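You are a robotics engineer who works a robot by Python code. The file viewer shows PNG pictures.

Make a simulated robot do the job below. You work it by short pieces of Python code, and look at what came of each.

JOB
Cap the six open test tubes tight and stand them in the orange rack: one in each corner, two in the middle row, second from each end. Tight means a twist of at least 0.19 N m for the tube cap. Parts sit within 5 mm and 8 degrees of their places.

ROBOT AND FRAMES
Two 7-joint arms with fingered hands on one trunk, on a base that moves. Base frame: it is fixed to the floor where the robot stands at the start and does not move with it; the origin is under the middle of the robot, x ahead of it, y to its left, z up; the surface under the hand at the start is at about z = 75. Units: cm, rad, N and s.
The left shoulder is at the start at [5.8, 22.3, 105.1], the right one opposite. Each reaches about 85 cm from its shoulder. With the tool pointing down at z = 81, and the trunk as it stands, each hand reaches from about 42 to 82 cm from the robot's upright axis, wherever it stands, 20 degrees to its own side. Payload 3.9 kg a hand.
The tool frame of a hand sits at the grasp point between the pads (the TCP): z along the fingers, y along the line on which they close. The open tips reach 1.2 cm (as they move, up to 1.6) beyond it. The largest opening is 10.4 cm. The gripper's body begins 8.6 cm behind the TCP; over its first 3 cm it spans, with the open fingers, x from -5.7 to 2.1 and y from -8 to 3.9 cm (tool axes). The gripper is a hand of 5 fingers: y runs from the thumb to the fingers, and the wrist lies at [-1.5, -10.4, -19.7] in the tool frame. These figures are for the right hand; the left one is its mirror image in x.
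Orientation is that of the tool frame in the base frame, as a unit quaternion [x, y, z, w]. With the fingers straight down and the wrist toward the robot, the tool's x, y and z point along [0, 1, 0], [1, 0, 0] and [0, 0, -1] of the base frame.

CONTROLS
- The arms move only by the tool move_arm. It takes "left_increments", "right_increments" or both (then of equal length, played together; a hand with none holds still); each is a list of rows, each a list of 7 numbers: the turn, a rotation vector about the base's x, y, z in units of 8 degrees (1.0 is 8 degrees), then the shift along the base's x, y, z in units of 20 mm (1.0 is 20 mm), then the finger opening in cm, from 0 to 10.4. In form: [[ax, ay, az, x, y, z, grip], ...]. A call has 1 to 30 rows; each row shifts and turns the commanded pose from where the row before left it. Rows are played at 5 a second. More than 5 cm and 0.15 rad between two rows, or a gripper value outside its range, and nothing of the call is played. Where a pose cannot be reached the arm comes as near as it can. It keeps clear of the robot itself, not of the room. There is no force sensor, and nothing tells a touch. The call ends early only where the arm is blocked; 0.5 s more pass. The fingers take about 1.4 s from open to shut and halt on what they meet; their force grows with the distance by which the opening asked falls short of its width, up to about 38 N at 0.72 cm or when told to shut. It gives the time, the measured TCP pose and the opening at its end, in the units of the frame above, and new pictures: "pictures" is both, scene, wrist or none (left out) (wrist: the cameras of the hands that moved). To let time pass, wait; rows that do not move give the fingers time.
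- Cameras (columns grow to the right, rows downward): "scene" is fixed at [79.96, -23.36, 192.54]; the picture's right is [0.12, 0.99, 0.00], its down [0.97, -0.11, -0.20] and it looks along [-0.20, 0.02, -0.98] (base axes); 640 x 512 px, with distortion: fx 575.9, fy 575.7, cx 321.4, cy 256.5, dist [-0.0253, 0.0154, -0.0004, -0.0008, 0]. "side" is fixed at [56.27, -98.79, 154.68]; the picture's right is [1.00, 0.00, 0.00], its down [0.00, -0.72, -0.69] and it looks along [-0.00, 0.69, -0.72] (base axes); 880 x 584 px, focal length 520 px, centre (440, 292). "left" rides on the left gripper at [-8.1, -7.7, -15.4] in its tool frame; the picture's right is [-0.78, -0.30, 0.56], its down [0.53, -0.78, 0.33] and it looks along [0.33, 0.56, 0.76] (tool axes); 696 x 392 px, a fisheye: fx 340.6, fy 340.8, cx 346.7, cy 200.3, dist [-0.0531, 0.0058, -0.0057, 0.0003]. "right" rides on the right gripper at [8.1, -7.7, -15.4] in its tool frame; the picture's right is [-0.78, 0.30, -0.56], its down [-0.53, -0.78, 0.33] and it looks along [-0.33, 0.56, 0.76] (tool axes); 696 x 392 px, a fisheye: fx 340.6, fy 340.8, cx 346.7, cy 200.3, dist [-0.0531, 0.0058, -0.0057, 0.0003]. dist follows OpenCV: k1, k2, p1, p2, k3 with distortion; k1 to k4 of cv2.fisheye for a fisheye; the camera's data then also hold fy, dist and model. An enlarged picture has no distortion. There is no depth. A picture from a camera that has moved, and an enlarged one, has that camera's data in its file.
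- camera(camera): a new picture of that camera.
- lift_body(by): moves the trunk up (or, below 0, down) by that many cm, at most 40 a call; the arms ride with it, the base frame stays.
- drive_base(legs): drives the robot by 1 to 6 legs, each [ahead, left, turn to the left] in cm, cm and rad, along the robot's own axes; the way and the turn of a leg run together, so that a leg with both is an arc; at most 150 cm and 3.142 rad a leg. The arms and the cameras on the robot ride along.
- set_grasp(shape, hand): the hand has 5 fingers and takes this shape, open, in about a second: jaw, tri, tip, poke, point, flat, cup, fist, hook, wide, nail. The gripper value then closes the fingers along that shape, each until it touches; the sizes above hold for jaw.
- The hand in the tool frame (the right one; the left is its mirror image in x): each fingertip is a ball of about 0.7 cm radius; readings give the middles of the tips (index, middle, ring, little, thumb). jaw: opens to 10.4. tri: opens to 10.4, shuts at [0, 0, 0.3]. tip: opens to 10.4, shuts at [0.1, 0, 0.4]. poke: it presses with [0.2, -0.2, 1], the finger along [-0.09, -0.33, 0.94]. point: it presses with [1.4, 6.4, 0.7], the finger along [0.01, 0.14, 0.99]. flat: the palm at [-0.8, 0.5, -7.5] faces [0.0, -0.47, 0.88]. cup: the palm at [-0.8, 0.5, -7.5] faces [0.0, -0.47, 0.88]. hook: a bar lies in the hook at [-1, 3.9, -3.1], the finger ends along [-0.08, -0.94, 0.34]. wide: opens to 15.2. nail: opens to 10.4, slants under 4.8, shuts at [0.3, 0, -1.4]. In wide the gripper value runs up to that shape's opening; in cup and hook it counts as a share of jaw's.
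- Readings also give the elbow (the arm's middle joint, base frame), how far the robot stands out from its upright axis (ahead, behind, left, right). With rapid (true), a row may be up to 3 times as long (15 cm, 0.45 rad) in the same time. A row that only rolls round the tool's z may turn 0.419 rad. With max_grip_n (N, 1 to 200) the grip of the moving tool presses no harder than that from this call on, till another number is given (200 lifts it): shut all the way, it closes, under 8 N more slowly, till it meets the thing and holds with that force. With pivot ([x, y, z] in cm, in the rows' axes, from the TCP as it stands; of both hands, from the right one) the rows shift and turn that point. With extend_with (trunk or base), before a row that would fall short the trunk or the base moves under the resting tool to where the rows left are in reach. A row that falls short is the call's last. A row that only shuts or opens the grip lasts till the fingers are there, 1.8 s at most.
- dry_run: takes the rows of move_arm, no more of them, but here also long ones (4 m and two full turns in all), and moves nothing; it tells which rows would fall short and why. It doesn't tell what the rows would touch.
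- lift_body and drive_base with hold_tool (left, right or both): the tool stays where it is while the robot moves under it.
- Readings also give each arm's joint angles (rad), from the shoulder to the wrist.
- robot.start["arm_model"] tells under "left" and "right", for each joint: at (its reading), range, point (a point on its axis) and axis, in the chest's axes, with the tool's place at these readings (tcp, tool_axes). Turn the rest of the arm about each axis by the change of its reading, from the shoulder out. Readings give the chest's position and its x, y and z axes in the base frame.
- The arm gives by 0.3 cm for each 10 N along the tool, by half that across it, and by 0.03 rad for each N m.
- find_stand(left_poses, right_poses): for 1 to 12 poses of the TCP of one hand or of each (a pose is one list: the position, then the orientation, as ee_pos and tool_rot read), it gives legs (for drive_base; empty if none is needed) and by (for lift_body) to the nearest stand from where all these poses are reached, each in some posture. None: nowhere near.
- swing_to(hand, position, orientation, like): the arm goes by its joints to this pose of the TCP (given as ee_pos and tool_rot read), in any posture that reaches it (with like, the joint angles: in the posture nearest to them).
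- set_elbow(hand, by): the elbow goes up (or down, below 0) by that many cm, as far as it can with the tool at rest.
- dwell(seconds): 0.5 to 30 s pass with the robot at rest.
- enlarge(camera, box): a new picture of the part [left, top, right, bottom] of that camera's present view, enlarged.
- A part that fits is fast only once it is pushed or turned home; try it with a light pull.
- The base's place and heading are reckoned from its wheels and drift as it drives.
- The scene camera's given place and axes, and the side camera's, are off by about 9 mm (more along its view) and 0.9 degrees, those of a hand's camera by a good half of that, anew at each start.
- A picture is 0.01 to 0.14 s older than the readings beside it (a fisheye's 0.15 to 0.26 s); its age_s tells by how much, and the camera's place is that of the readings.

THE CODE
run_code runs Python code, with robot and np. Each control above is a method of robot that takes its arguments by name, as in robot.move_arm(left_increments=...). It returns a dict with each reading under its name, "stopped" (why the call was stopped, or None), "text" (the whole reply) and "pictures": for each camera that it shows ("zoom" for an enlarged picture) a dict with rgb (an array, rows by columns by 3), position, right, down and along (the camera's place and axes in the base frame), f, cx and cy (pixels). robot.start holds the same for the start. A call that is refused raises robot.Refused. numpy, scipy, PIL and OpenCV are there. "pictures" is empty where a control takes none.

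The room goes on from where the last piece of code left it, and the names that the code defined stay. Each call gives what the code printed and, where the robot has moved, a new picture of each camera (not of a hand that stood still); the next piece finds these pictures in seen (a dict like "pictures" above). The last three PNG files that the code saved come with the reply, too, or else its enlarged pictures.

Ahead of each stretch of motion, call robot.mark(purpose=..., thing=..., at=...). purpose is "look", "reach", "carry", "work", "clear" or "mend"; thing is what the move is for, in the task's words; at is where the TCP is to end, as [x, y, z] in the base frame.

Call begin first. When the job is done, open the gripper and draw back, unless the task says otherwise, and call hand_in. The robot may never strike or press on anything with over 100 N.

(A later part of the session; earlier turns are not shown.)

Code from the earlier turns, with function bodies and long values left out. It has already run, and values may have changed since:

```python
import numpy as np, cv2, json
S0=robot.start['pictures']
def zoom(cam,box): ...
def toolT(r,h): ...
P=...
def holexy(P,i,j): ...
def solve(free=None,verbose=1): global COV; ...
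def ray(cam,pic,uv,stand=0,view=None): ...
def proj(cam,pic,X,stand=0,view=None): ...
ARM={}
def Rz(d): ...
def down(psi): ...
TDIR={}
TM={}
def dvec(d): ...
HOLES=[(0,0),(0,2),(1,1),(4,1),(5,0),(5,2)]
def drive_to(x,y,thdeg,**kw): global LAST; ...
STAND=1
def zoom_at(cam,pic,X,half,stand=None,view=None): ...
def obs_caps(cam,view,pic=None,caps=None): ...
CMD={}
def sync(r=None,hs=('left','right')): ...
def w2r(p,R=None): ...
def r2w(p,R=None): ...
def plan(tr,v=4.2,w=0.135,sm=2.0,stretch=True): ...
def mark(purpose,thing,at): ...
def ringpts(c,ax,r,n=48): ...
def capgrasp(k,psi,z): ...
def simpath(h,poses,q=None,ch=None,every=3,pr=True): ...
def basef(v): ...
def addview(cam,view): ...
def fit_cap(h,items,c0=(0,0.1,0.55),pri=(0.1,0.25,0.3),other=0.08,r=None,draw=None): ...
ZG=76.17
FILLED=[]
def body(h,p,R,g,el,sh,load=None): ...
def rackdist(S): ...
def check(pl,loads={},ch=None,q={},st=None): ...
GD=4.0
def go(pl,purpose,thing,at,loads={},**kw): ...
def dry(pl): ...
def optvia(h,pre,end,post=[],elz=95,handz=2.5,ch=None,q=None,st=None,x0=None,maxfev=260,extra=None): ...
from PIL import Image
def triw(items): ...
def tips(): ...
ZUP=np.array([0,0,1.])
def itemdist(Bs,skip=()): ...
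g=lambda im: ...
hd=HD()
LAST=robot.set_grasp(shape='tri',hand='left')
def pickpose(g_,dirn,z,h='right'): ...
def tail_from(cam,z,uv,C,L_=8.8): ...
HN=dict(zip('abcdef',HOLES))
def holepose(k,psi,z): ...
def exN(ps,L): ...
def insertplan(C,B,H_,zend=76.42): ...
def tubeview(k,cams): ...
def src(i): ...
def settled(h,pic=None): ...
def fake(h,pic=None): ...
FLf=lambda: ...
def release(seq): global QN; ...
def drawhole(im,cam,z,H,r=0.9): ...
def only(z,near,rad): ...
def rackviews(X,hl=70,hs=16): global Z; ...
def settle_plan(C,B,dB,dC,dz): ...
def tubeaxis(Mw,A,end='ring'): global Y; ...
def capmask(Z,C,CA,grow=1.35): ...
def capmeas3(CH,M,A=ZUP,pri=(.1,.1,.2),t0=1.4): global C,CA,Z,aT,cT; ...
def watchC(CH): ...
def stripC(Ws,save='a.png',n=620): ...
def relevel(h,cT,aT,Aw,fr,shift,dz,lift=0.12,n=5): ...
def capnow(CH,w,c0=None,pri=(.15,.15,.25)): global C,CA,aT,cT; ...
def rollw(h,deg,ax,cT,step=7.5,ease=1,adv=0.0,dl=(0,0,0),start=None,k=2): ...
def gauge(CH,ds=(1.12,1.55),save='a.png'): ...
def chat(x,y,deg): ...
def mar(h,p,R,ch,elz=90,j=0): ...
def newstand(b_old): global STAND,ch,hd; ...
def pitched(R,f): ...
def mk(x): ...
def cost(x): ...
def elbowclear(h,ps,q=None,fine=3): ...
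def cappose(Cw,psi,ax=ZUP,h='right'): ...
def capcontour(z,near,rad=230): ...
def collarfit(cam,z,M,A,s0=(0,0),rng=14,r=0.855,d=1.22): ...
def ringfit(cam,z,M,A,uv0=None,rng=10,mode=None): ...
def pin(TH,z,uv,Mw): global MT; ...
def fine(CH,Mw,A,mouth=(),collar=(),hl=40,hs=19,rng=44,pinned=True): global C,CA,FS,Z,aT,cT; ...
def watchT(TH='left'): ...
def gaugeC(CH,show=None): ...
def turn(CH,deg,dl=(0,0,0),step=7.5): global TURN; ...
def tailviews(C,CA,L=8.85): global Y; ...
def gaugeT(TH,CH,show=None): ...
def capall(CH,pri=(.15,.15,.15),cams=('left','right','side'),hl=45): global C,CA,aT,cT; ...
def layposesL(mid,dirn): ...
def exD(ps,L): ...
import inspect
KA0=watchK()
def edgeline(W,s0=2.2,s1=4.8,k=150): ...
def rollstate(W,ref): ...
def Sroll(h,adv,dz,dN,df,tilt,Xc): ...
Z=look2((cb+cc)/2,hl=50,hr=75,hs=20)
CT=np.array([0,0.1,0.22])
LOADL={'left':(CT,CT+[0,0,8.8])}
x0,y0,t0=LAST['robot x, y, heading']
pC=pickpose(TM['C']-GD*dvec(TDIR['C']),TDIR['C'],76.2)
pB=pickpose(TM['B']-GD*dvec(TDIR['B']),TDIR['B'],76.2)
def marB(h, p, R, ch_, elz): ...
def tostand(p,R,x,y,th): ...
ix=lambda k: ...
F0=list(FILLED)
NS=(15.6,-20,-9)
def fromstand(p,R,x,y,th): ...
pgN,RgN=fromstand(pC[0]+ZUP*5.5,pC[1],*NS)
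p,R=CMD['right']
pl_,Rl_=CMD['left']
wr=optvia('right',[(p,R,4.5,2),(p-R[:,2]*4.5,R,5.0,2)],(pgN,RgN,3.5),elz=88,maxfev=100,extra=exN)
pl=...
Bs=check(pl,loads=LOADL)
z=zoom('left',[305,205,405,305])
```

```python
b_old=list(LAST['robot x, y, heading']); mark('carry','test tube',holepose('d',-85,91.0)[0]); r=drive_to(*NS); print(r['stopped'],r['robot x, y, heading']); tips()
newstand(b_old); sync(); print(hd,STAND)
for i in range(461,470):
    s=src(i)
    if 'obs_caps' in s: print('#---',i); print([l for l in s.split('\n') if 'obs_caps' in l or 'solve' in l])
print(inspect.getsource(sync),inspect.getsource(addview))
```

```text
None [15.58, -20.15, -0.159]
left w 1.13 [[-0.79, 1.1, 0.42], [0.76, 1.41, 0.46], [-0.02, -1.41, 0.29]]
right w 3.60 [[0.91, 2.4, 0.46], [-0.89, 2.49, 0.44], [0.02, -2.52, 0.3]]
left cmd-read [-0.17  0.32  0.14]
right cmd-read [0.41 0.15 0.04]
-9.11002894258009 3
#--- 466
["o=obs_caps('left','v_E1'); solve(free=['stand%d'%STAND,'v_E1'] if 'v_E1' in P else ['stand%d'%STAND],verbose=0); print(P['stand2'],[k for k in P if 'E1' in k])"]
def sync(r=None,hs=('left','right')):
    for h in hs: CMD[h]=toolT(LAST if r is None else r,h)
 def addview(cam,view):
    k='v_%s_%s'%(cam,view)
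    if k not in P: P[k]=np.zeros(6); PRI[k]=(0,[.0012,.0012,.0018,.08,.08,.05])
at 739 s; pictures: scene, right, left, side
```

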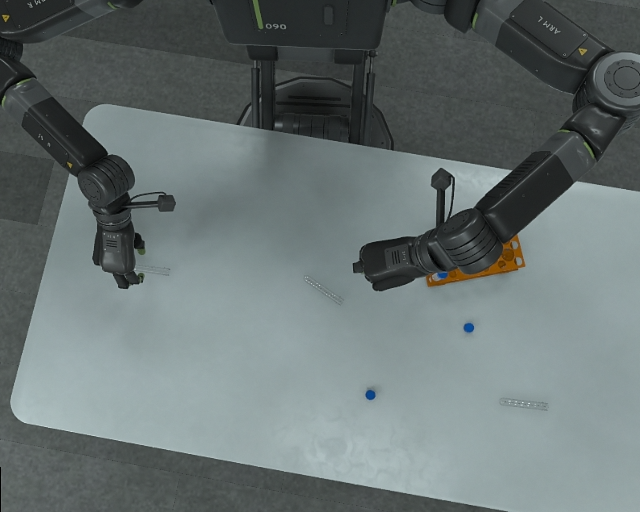

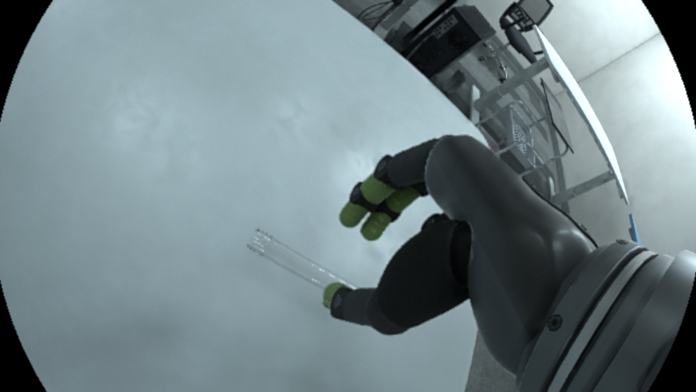

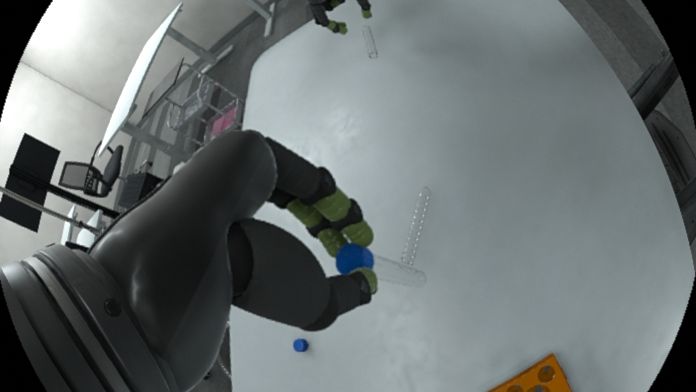

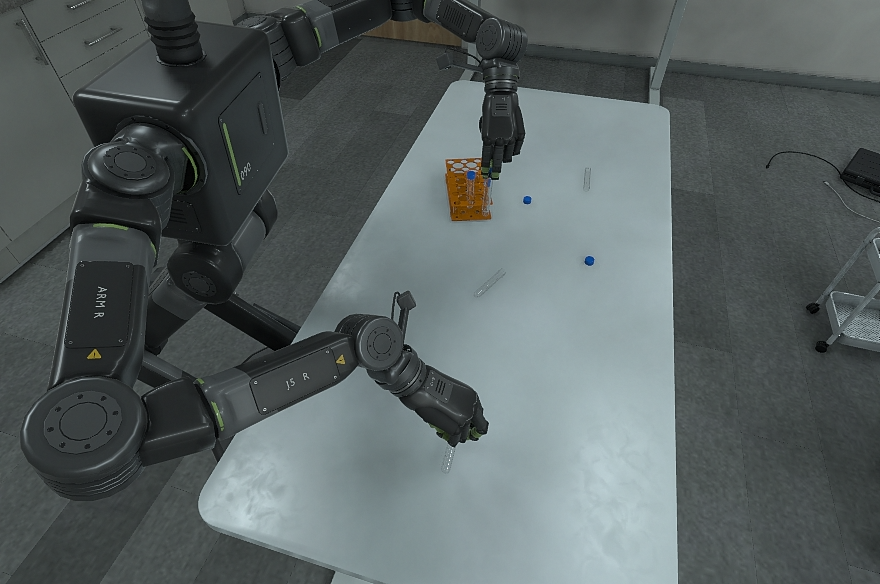

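```python
o=obs_caps('left','v_S3'); solve(free=['stand3'],verbose=0); print(P['stand2'],P['stand3']); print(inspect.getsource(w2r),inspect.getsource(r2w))
tubeview('C',('right','left','side')); import shutil; shutil.copy('a.png','b.png'); tubeview('B',('left','scene','side'))
```

```text
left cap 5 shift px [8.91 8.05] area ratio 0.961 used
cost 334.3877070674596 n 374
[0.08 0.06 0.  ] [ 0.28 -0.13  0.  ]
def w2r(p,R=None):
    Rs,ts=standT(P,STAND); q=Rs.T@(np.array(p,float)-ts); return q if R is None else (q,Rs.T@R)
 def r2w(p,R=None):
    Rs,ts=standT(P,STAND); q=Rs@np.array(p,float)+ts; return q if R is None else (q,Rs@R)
at 739 s; pictures: b.png, a.png
```

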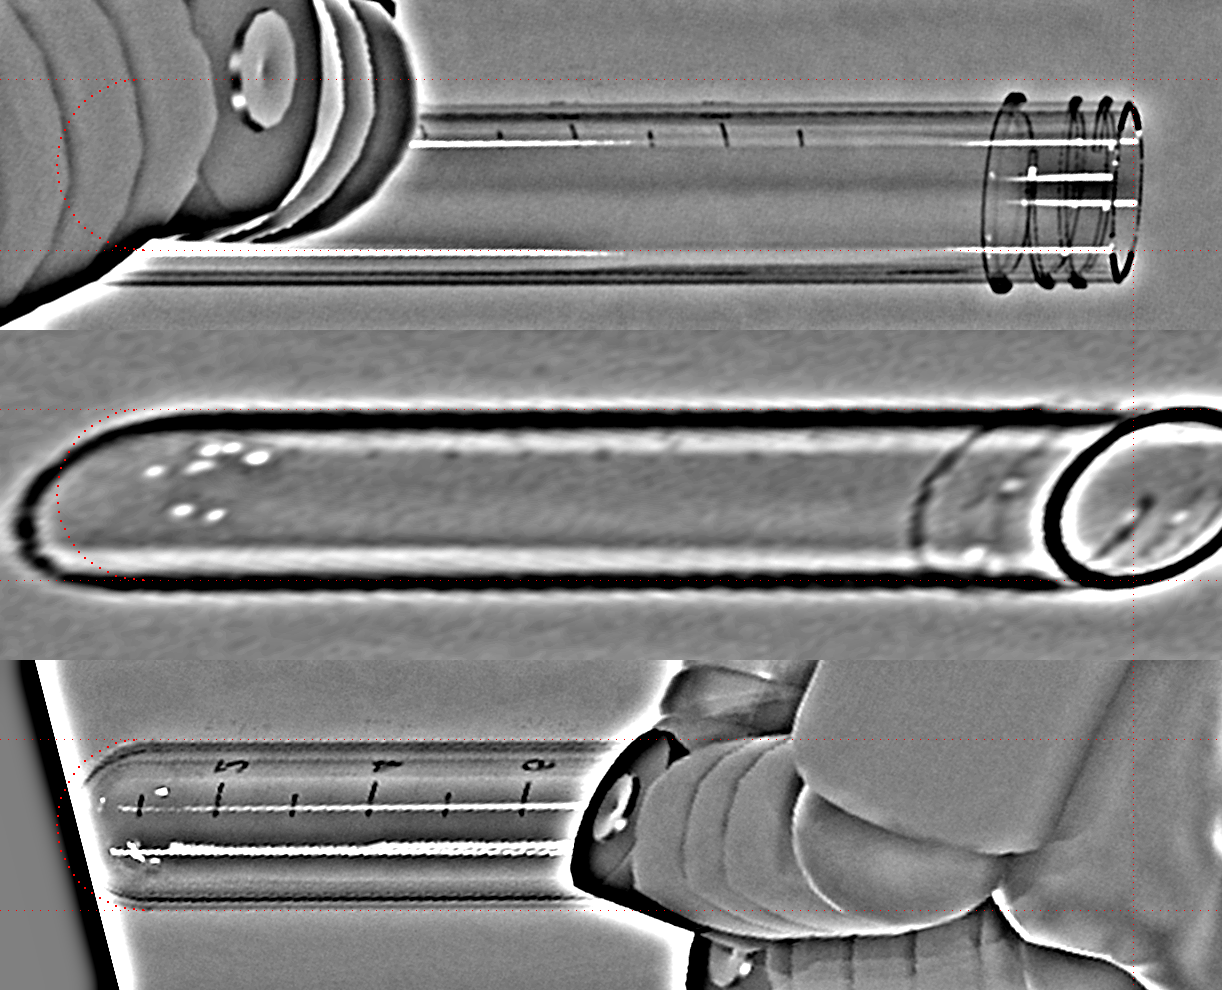

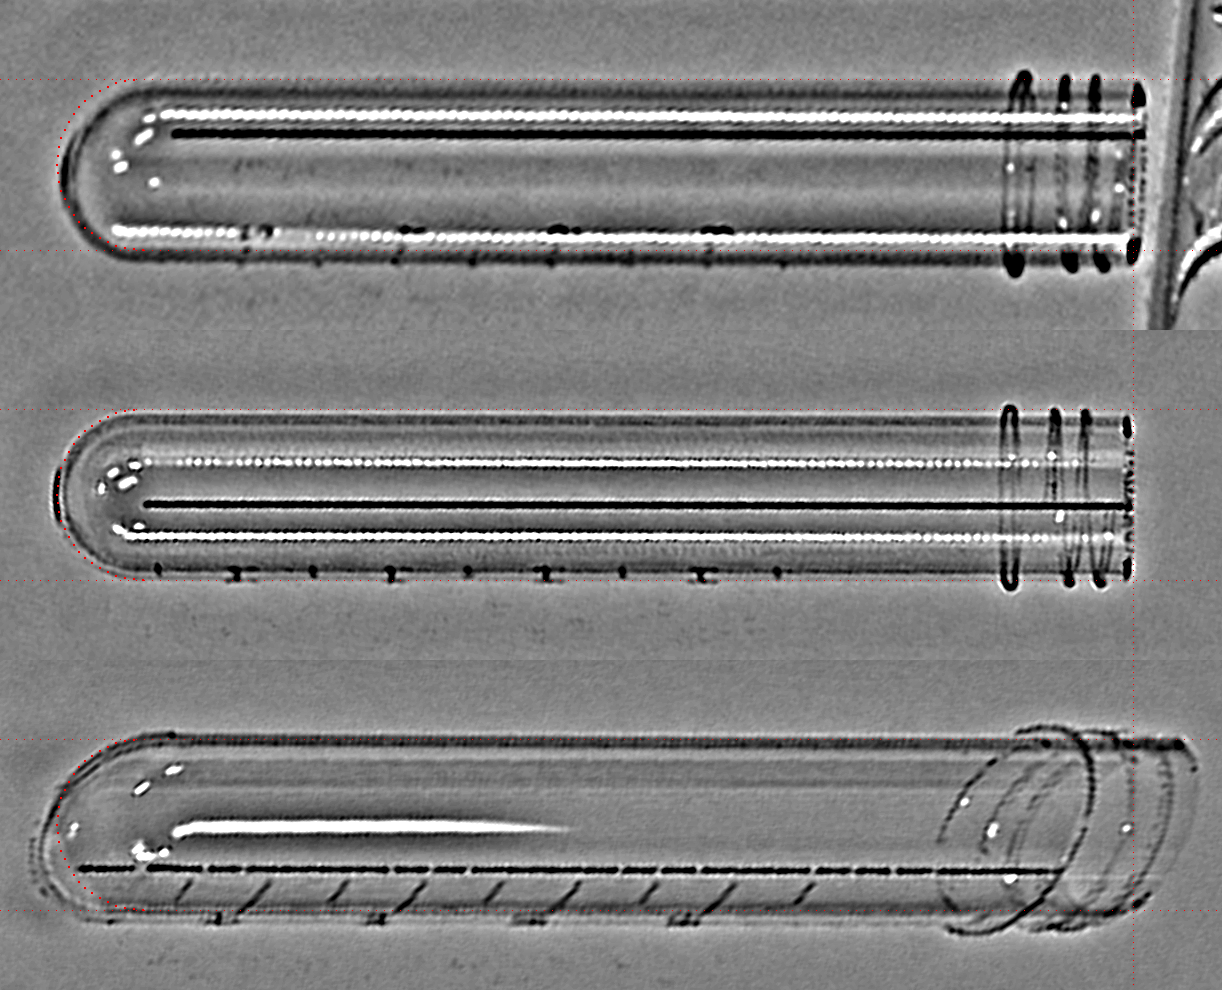

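```python
print(P['stand3'][2]); P['stand3'][:2]=[0.2,-0.1]
tubeview('C',('right',))
W=basef([45,1,89]); print(W)
pl_,Rl_=CMD['left']; pH,RH=holepose('d',-85,91.0)
pg,Rg=pickpose(TM['C']-GD*dvec(TDIR['C'])+dvec(TDIR['C']-90)*0.17,TDIR['C'],76.2)
pl=plan({'left':[(np.r_[62.5,6,96.5],down(-95),0.0),(pH+ZUP*3.5+[0,-1,0],RH,0.0),(pH,RH,0.0,3)],'right':[(pg+ZUP*2.6,Rg,3.4,6)]},sm=2,stretch=False); Bs=check(pl,loads=LOADL); itemdist(Bs,skip=('C',)); d=dry(pl); print(CMD['right'][0],pg)
```

```text
0.0023978951601926267
[ 60.17 -26.29  89.  ]
left: arm-table 31.2 hand-table 6.0 rack 0.9(row 5) joint margin 0.66(j5) maxdq 0.11 ikerr 0.000 end q [ 1.75  1.46 -1.8   1.63  2.2  -1.23 -1.3 ] elbow [ 33.  33. 114.]
right: arm-table 18.8 hand-table 2.6 rack 46.2(row 8) joint margin 0.47(j4) maxdq 0.01 ikerr 0.000 end q [ 1.11  1.17 -1.46  1.98  0.58 -0.98  1.21] elbow [ 23. -73. 107.]
left-right clearance [31.  31.9 33.6 33.6 33.6 33.6 33.6 33.6 33.6 33.6 33.6 33.6 33.6]
left to loose parts 12.3 (row 0)
right to loose parts 28.1 (row 8)
rows 12 | every row is in reach
[ 56.87 -58.09  81.66] [ 57.5 -57.6  76.2]
at 739 s; pictures: scene, side, a.png
```

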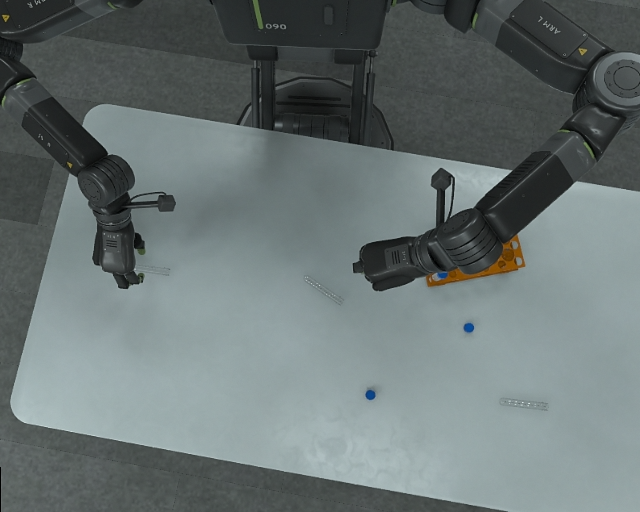

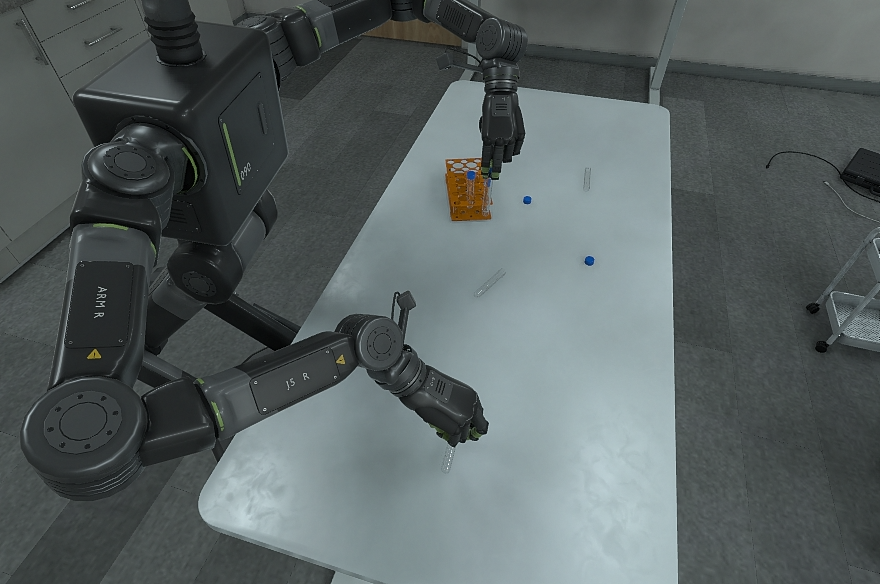

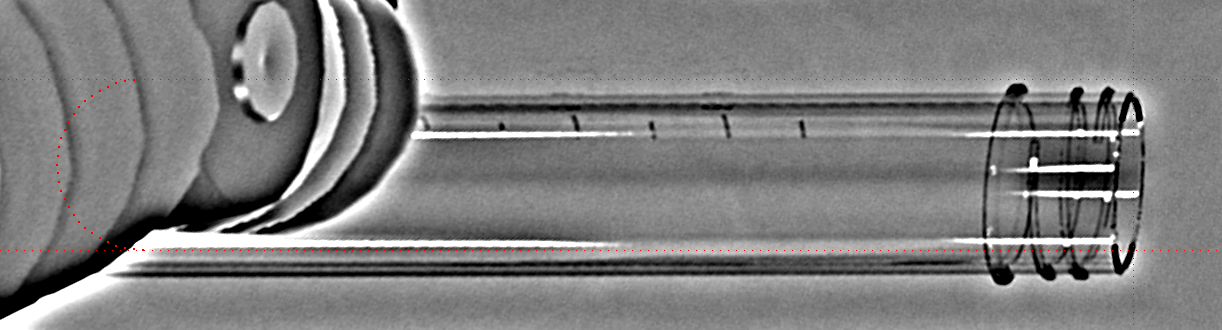

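```python
pl=plan({'left':[(np.r_[62.5,5,98.2],down(-95),0.0),(pH+ZUP*6+[0,-1.5,0],RH,0.0),(pH,RH,0.0,3)],'right':[(pg+ZUP*2.6,Rg,3.4,6)]},sm=2,stretch=False); Bs=check(pl,loads=LOADL)
assert min(rackdist(np.vstack(x)) for x in Bs['left'][:-3])>1.8
go(pl,'carry','test tube',pH); tips()
Hb=np.r_[holexy(P,*HN['d']),79.85]
def holeviews(Hb):
    global Z
    Z={'left':zoom_at('left',robot.camera(camera='left')['pictures']['left'],Hb+ZUP*3,70),'side':zoom_at('side',S0['side'],Hb+ZUP*2,20)}
    ims=[]
    for k in('left','side'):
        im=g(Z[k]['rgb']).copy(); drawhole(im,k,Z[k],Hb); ims.append(np.pad(im,((0,696-im.shape[0]),(0,0),(0,0))))
    Image.fromarray(np.hstack(ims)).save('a.png')
holeviews(Hb)
```

```text
left: arm-table 31.2 hand-table 6.0 rack 1.1(row 12) joint margin 0.65(j5) maxdq 0.10 ikerr 0.000 end q [ 1.75  1.46 -1.8   1.63  2.2  -1.23 -1.3 ] elbow [ 33.  33. 114.]
right: arm-table 18.8 hand-table 2.6 rack 46.2(row 8) joint margin 0.47(j4) maxdq 0.01 ikerr 0.000 end q [ 1.11  1.17 -1.46  1.98  0.58 -0.98  1.21] elbow [ 23. -73. 107.]
left-right clearance [31.  31.9 33.6 33.6 33.6 33.6 33.6 33.6 33.6 33.6 33.6 33.6 33.6]
rows 12 | every row is in reach
left t=742.1 pos [61.48 14.59 91.16] err [0.08 0.2  0.16] rot err [-0. -0. -0.] grip 1.17
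right t=742.1 pos [ 57.34 -57.54  78.84] err [-0.16  0.06  0.04] rot err [-0.   -0.    0.01] grip 3.54
left w 1.17 [[-0.89, 1.07, 0.36], [0.91, 1.28, 0.4], [0.01, -1.51, 0.2]]
right w 3.54 [[0.91, 2.4, 0.46], [-0.95, 2.44, 0.49], [0.02, -2.52, 0.3]]
at 742 s; pictures: scene, right, left, side, a.png
```

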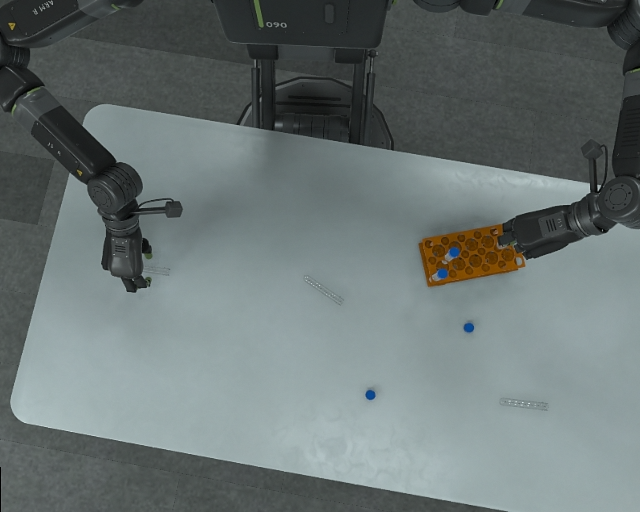

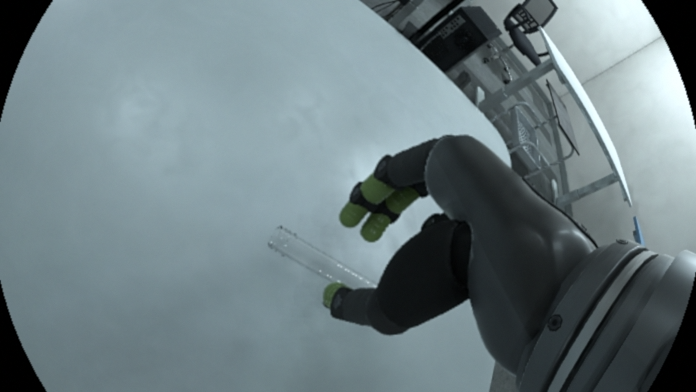

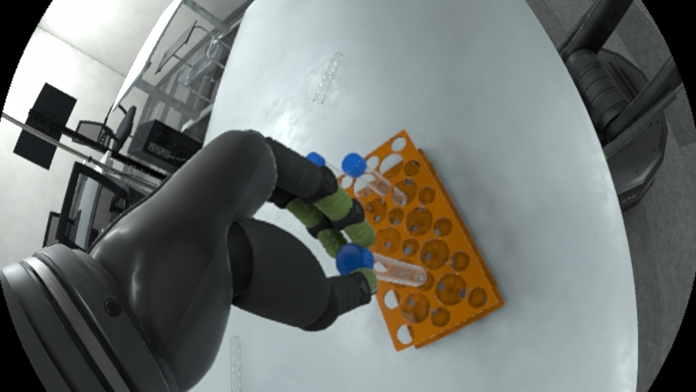

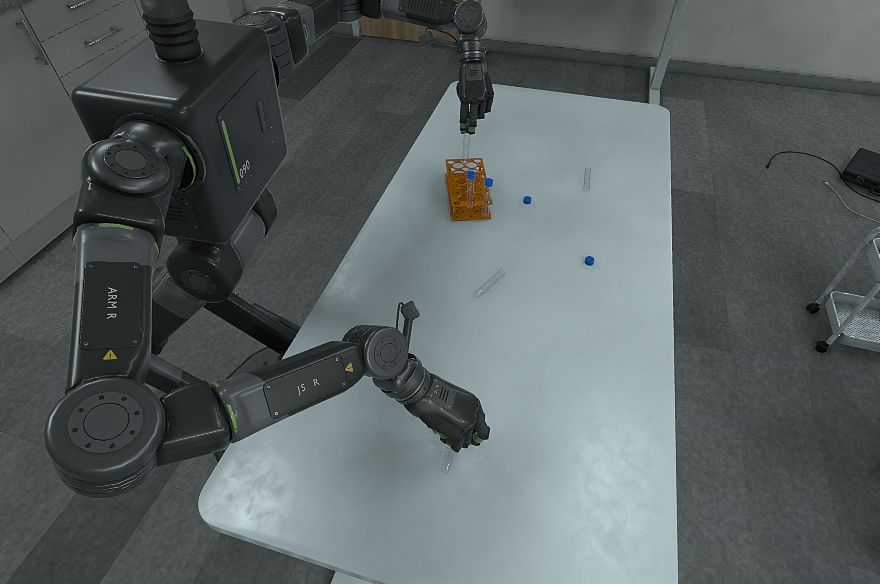

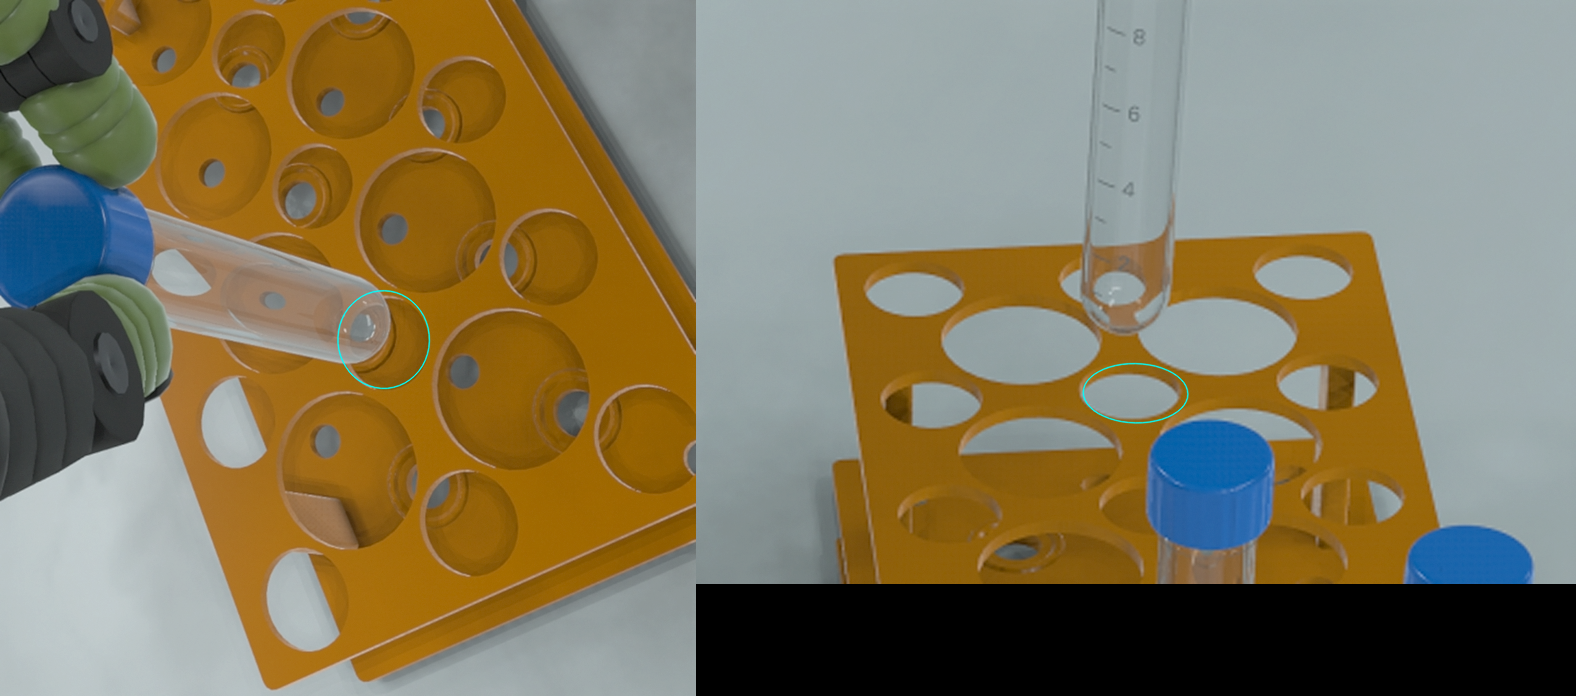

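```python
B=triw([('left',Z['left'],(352,325)),('side',Z['side'],(1126-696,291))]); H_=triw([('left',Z['left'],(383,343)),('side',Z['side'],(1131-696,391))]); print(Hb)
pl_,Rl_=settled('left'); z=zoom('left',[305,205,405,305]); c,a,ims=fit_cap('left',[('left',only(z,(345,365),150))],c0=(0,0.05,0.3),pri=(.1,.1,.1),r=fake('left')); C=pl_+Rl_@c
B2=tail_from('left',Z['left'],(352,325),C); B3=tail_from('side',Z['side'],(1126-696,291),C); print('C',C,'B',B,B2,B3,'lean',np.degrees((C-B)[:2]/8.8),np.degrees((C-B2)[:2]/8.8),'len',np.linalg.norm(C-B),'tail-hole',B-H_)
def holecheck(B,H_,S_=None):
    ims=[]
    for k in('left','side'):
        im=g(Z[k]['rgb']).copy(); u=proj(k,Z[k],(B+H_)/2,STAND)[0].astype(int); Pd=cv2.copyMakeBorder(im,200,200,200,200,cv2.BORDER_CONSTANT); o=np.array([u[0]-140,u[1]-140])
        im=cv2.resize(Pd[o[1]+200:o[1]+480,o[0]+200:o[0]+480],None,fx=2.5,fy=2.5,interpolation=cv2.INTER_CUBIC); T=lambda q:(q-o+0.5)*2.5-0.5
        for q in T(proj(k,Z[k],ringpts(H_,ZUP,0.9),STAND))[::2]: cv2.circle(im,tuple(np.round(q).astype(int)),1,(0,255,255),-1)
        oc,d=ray(k,Z[k],proj(k,Z[k],B,STAND)[0],STAND)
        for q in T(proj(k,Z[k],ringpts(B,d/np.linalg.norm(d),0.775),STAND))[::2]: cv2.circle(im,tuple(np.round(q).astype(int)),1,(255,0,0),-1)
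        if S_ is not None:
            for q in T(proj(k,Z[k],ringpts(S_,ZUP,0.33),STAND))[::3]: cv2.circle(im,tuple(np.round(q).astype(int)),1,(0,255,0),-1)
        ims.append(im)
    Image.fromarray(np.hstack(ims)).save('a.png')
holecheck(B,H_); tubeview_img=None
```

```text
tri [61.35 14.28 81.8 ] resid [0.01, 0.01]
tri [61.53 14.24 79.85] resid [0.04, 0.04]
[61.55 14.16 79.85]
cap centre [0.14 0.12 0.62] +- [0.01 0.01 0.03] tilt deg (x,y) [-0.8 -4.5] +- [1.3 1.7] shifts [-0.  0.] cost 6.2
C [61.68 14.43 90.62] B [61.35 14.28 81.8 ] [61.36 14.29 81.83] [61.33 14.21 81.83] lean [2.17 1.02] [2.14 0.95] len 8.832967981294248 tail-hole [-0.18  0.04  1.95]
at 742 s; pictures: a.png
```

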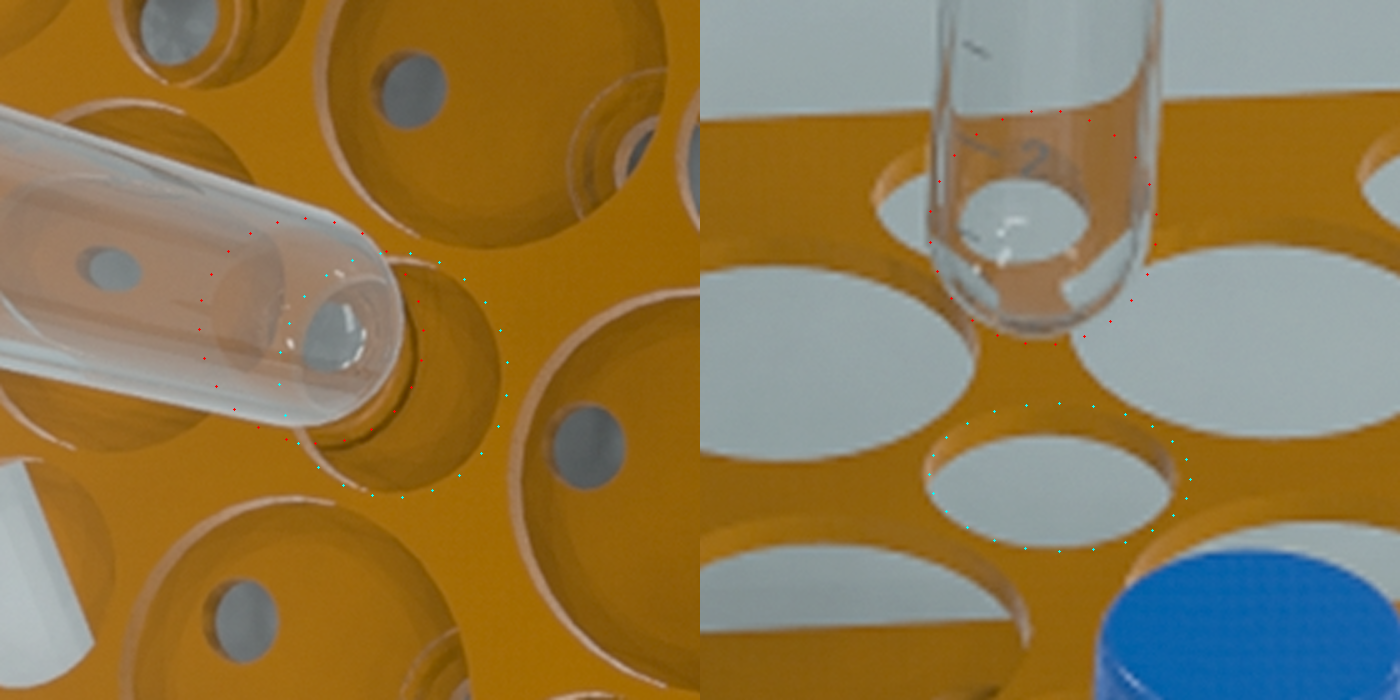

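```python
B=triw([('left',Z['left'],(348,321)),('side',Z['side'],(1125-696,290))]); H_=triw([('left',Z['left'],(382,343)),('side',Z['side'],(1130-696,391))]); print(B-H_,np.degrees((C-B)[:2]/8.8),np.linalg.norm(C-B))
holecheck(B,H_); shutil.copy('a.png','b.png'); tubeview('C',('right',)); print(w2r(settled('right')[0]),CMD['right'][0])
```

```text
tri [61.35 14.2  81.87] resid [0.03, 0.03]
tri [61.53 14.23 79.86] resid [0.06, 0.06]
[-0.18 -0.03  2.02] [2.18 1.49] 8.761198808156953
[ 57.3  -57.44  78.72] [ 57.5 -57.6  78.8]
at 742 s; pictures: b.png, a.png
```

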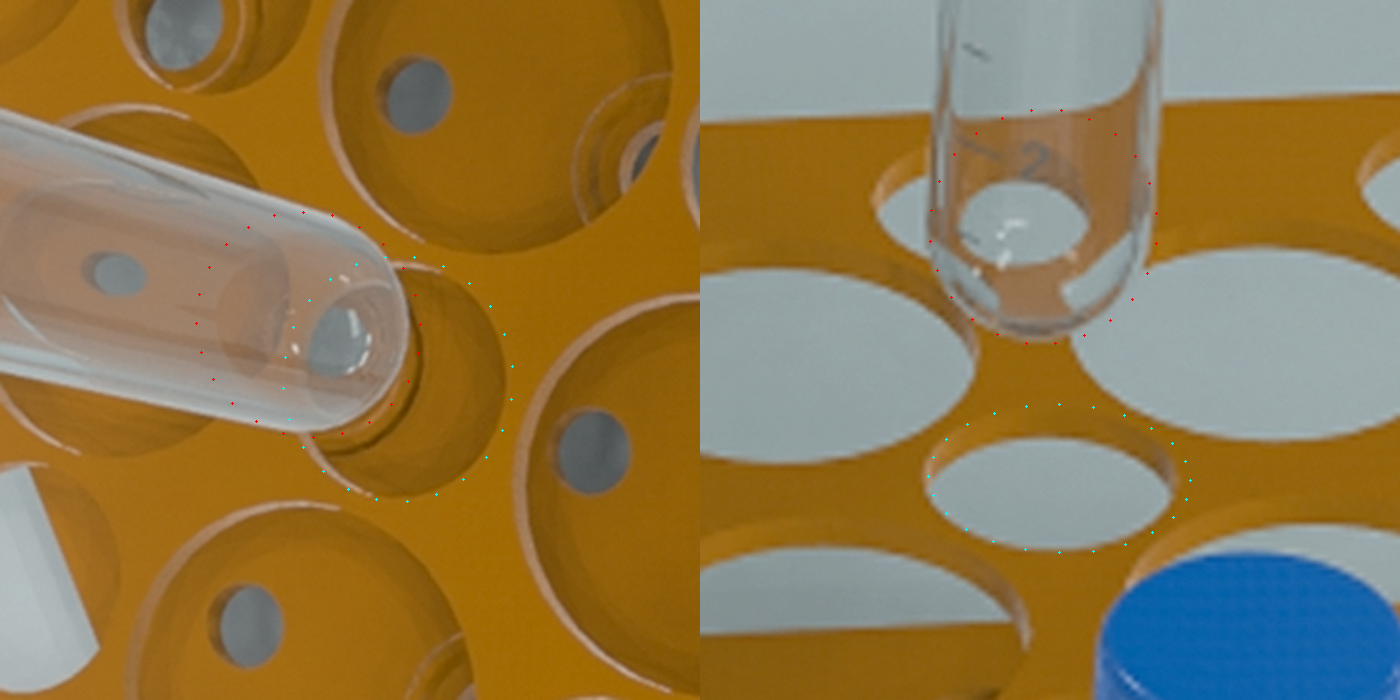

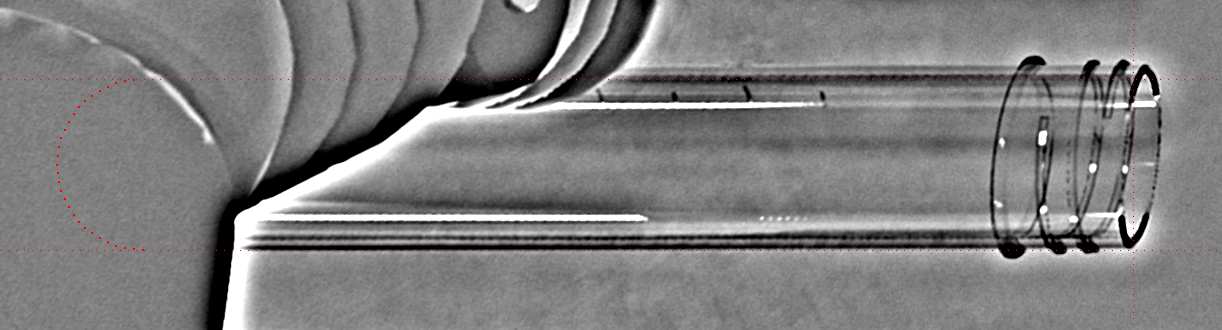

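```python
pi_=insertplan(C,B,H_,zend=77.2); n=len(pi_['left'])
pr=plan({'right':[(pg+ZUP*0.5,Rg,3.1,n-4),(pg+ZUP*0.05,Rg,3.0,2)]},sm=1.2)['right']; pr=(pr+[pr[-1]]*n)[:n]; pl={'left':pi_['left'],'right':pr}
go(pl,'carry','test tube',pl['left'][-1][0]); tips(); Hh=H_.copy()
tubeview('C',('right',)); shutil.copy('a.png','b.png'); p_,R_=settled('right'); print(p_,R_.T@(np.r_[(TM['C']-GD*dvec(TDIR['C']))[:2],75.82]-p_)); rackviews(Hh)
```

```text
rows 11 | every row is in reach
left t=745.6 pos [61.29 14.14 86.42] err [ 0.06 -0.03  0.09] rot err [-0.  0. -0.] grip 1.29
right t=745.6 pos [ 57.46 -57.55  76.2 ] err [-0.04  0.05 -0.14] rot err [-0.   -0.    0.01] grip 3.05
left w 1.29 [[-0.91, 1.09, 0.34], [0.91, 1.28, 0.4], [-0.13, -1.34, 0.13]]
right w 3.05 [[0.84, 2.19, 0.42], [-0.91, 2.18, 0.33], [-0.05, -2.31, 0.3]]
[ 57.87 -57.63  76.29] [-0.08 -0.37  0.46]
at 746 s; pictures: scene, right, left, side, b.png, a.png
```

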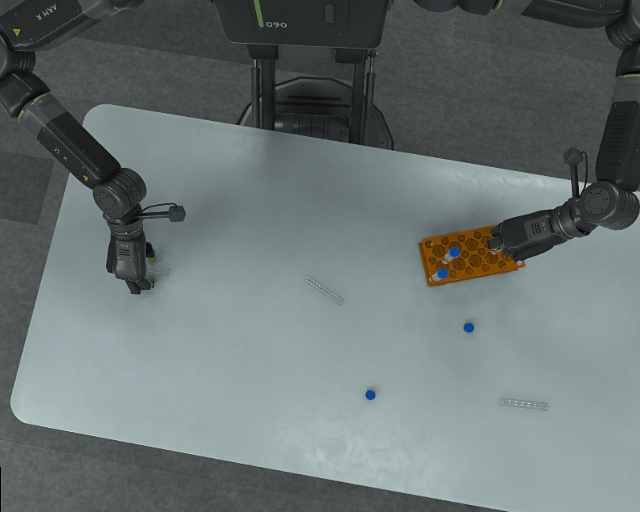

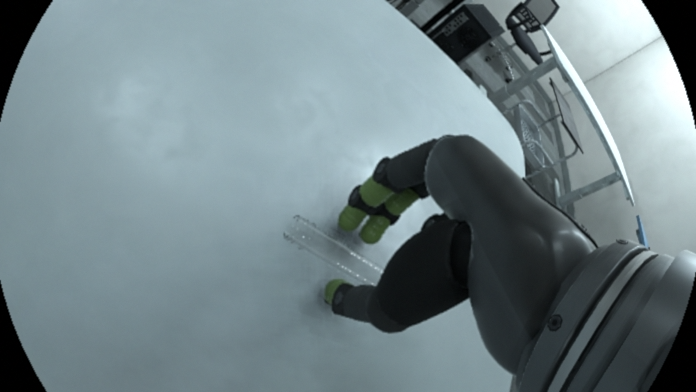

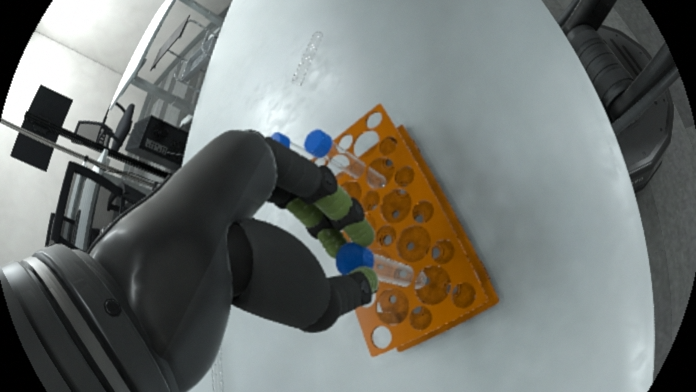

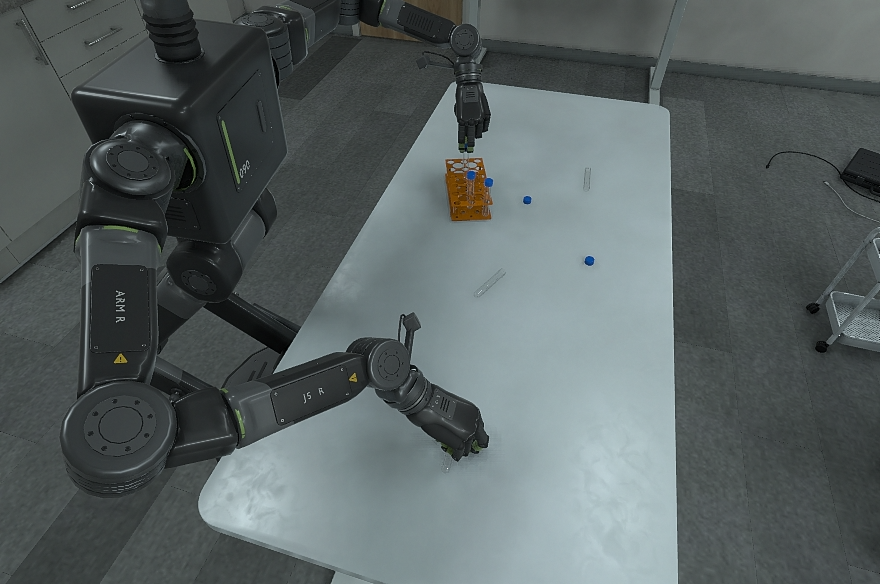

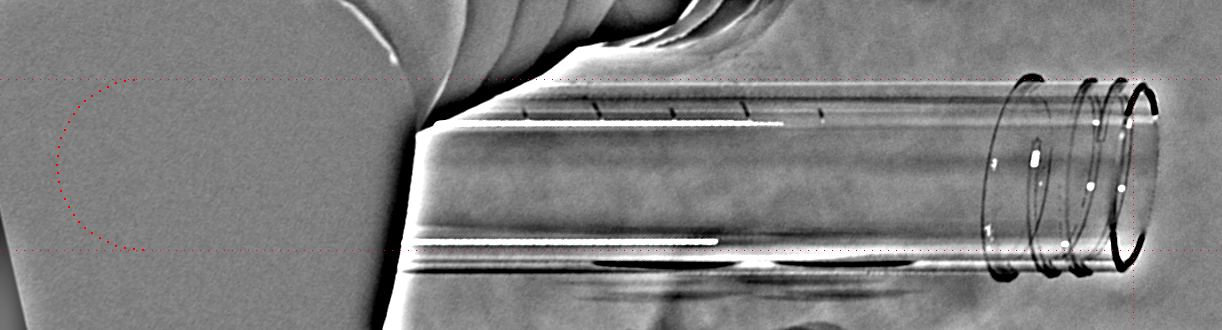

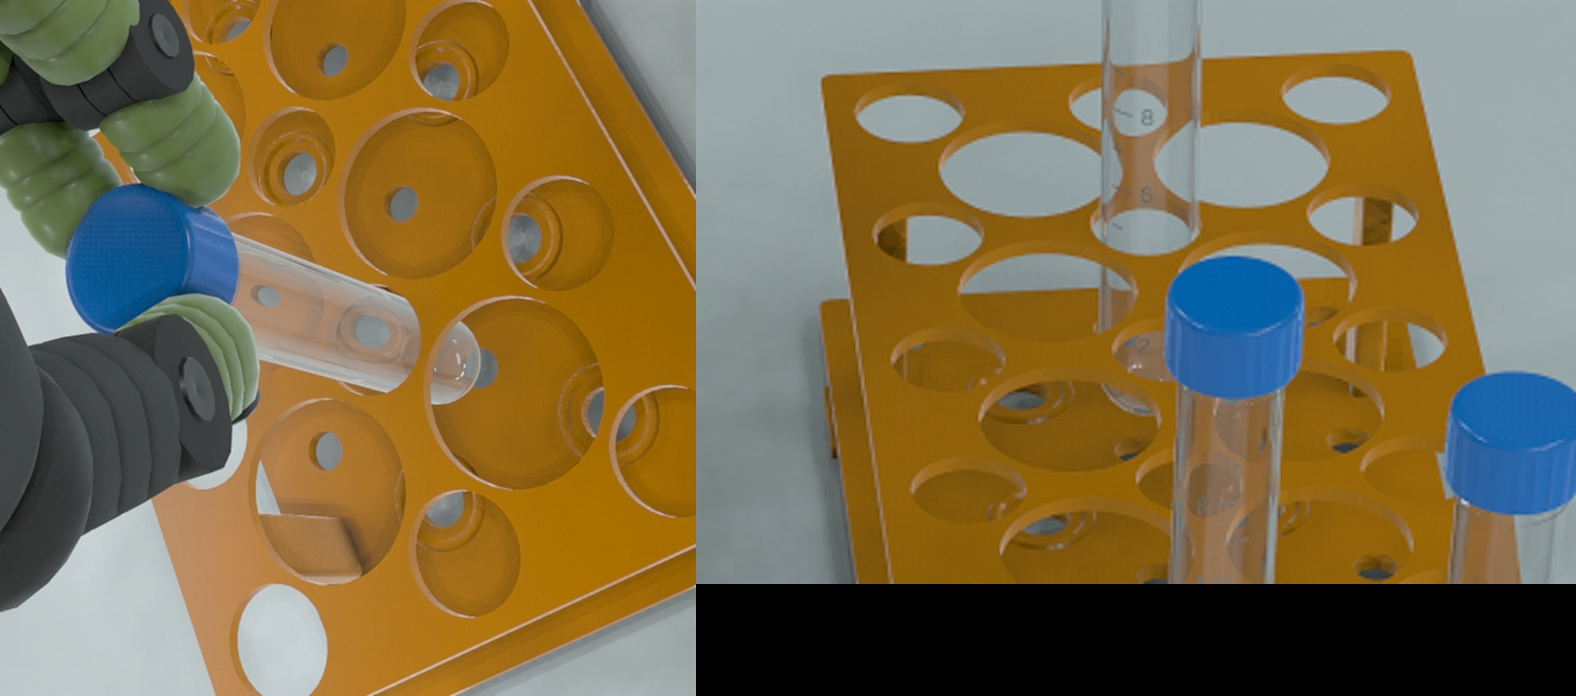

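```python
B=triw([('left',Z['left'],(444,366)),('side',Z['side'],(1146-696,368))]); H_=triw([('left',Z['left'],(368,340)),('side',Z['side'],(1146-696,228))])
o,d=ray('left',Z['left'],(481,368),STAND); S_=o+d*((np.r_[H_[:2],0]-o)[:2]@d[:2])/(d[:2]@d[:2]); print('S',S_,'B-S',B-S_,'B-H',B-H_)
p_,R_=settled('left'); z=zoom('left',[305,205,405,305]); c,a,ims=fit_cap('left',[('left',only(z,(345,365),150))],c0=c,pri=(.1,.1,.1),r=fake('left')); C=p_+R_@c; print('C',C,'C-H',C-H_,'len',np.linalg.norm(C-B))
holecheck(B,H_,S_)
```

```text
tri [61.62 14.44 77.04] resid [0.05, 0.05]
tri [61.57 14.3  79.77] resid [0.1, 0.1]
S [61.61 14.34 75.52] B-S [0.02 0.1  1.53] B-H [ 0.05  0.14 -2.73]
cap centre [0.12 0.14 0.62] +- [0.02 0.02 0.03] tilt deg (x,y) [-1.9 -3.7] +- [1.4 2.1] shifts [ 0. -0.] cost 2.9
C [61.54 14.12 85.95] C-H [-0.03 -0.18  6.17] len 8.910711731892883
at 746 s; pictures: a.png
```

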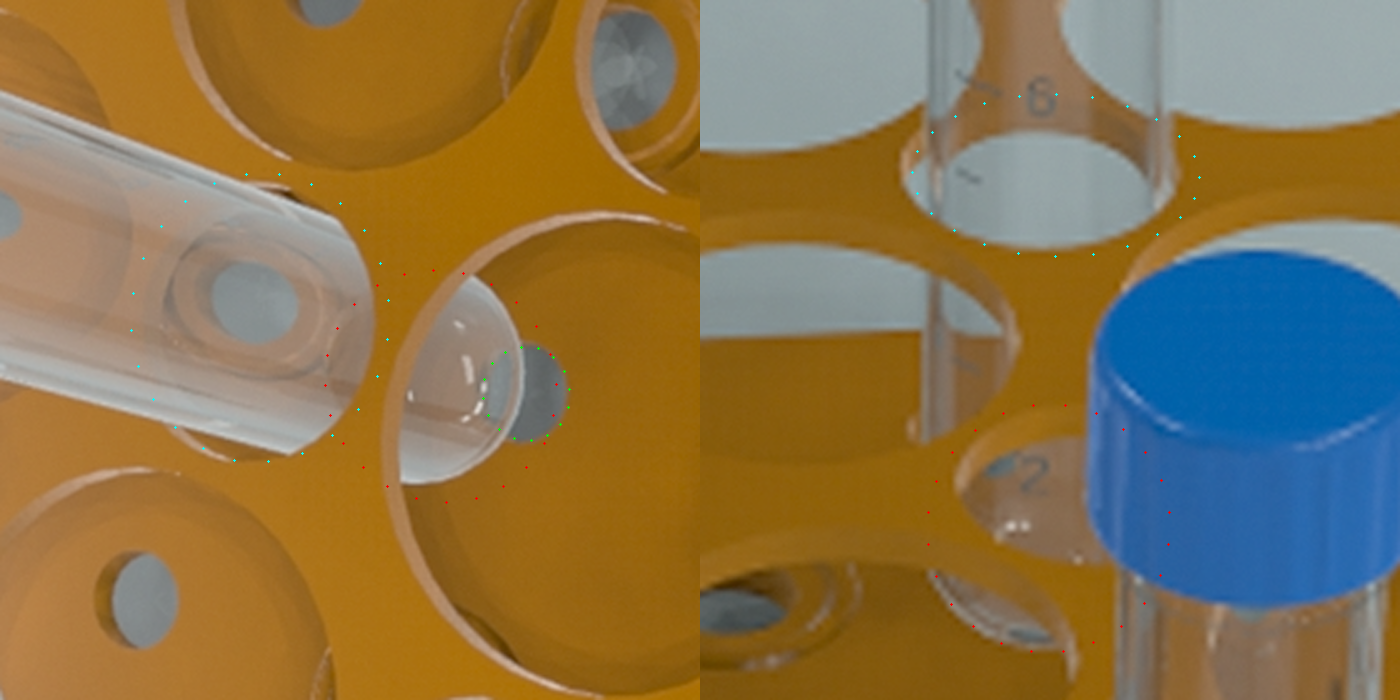

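```python
B=triw([('left',Z['left'],(434,362)),('side',Z['side'],(1144-696,367))]); B2=tail_from('left',Z['left'],(434,362),C); print('B-S',B-S_,'B2-S',B2-S_,'C-S',C-S_,'len',np.linalg.norm(C-B)); holecheck(B,H_,S_)
```

```text
tri [61.65 14.34 77.16] resid [0.12, 0.12]
B-S [ 0.04 -0.01  1.65] B2-S [ 0.17 -0.    1.64] C-S [-0.06 -0.22 10.43] len 8.786934751301752
at 746 s; pictures: a.png
```

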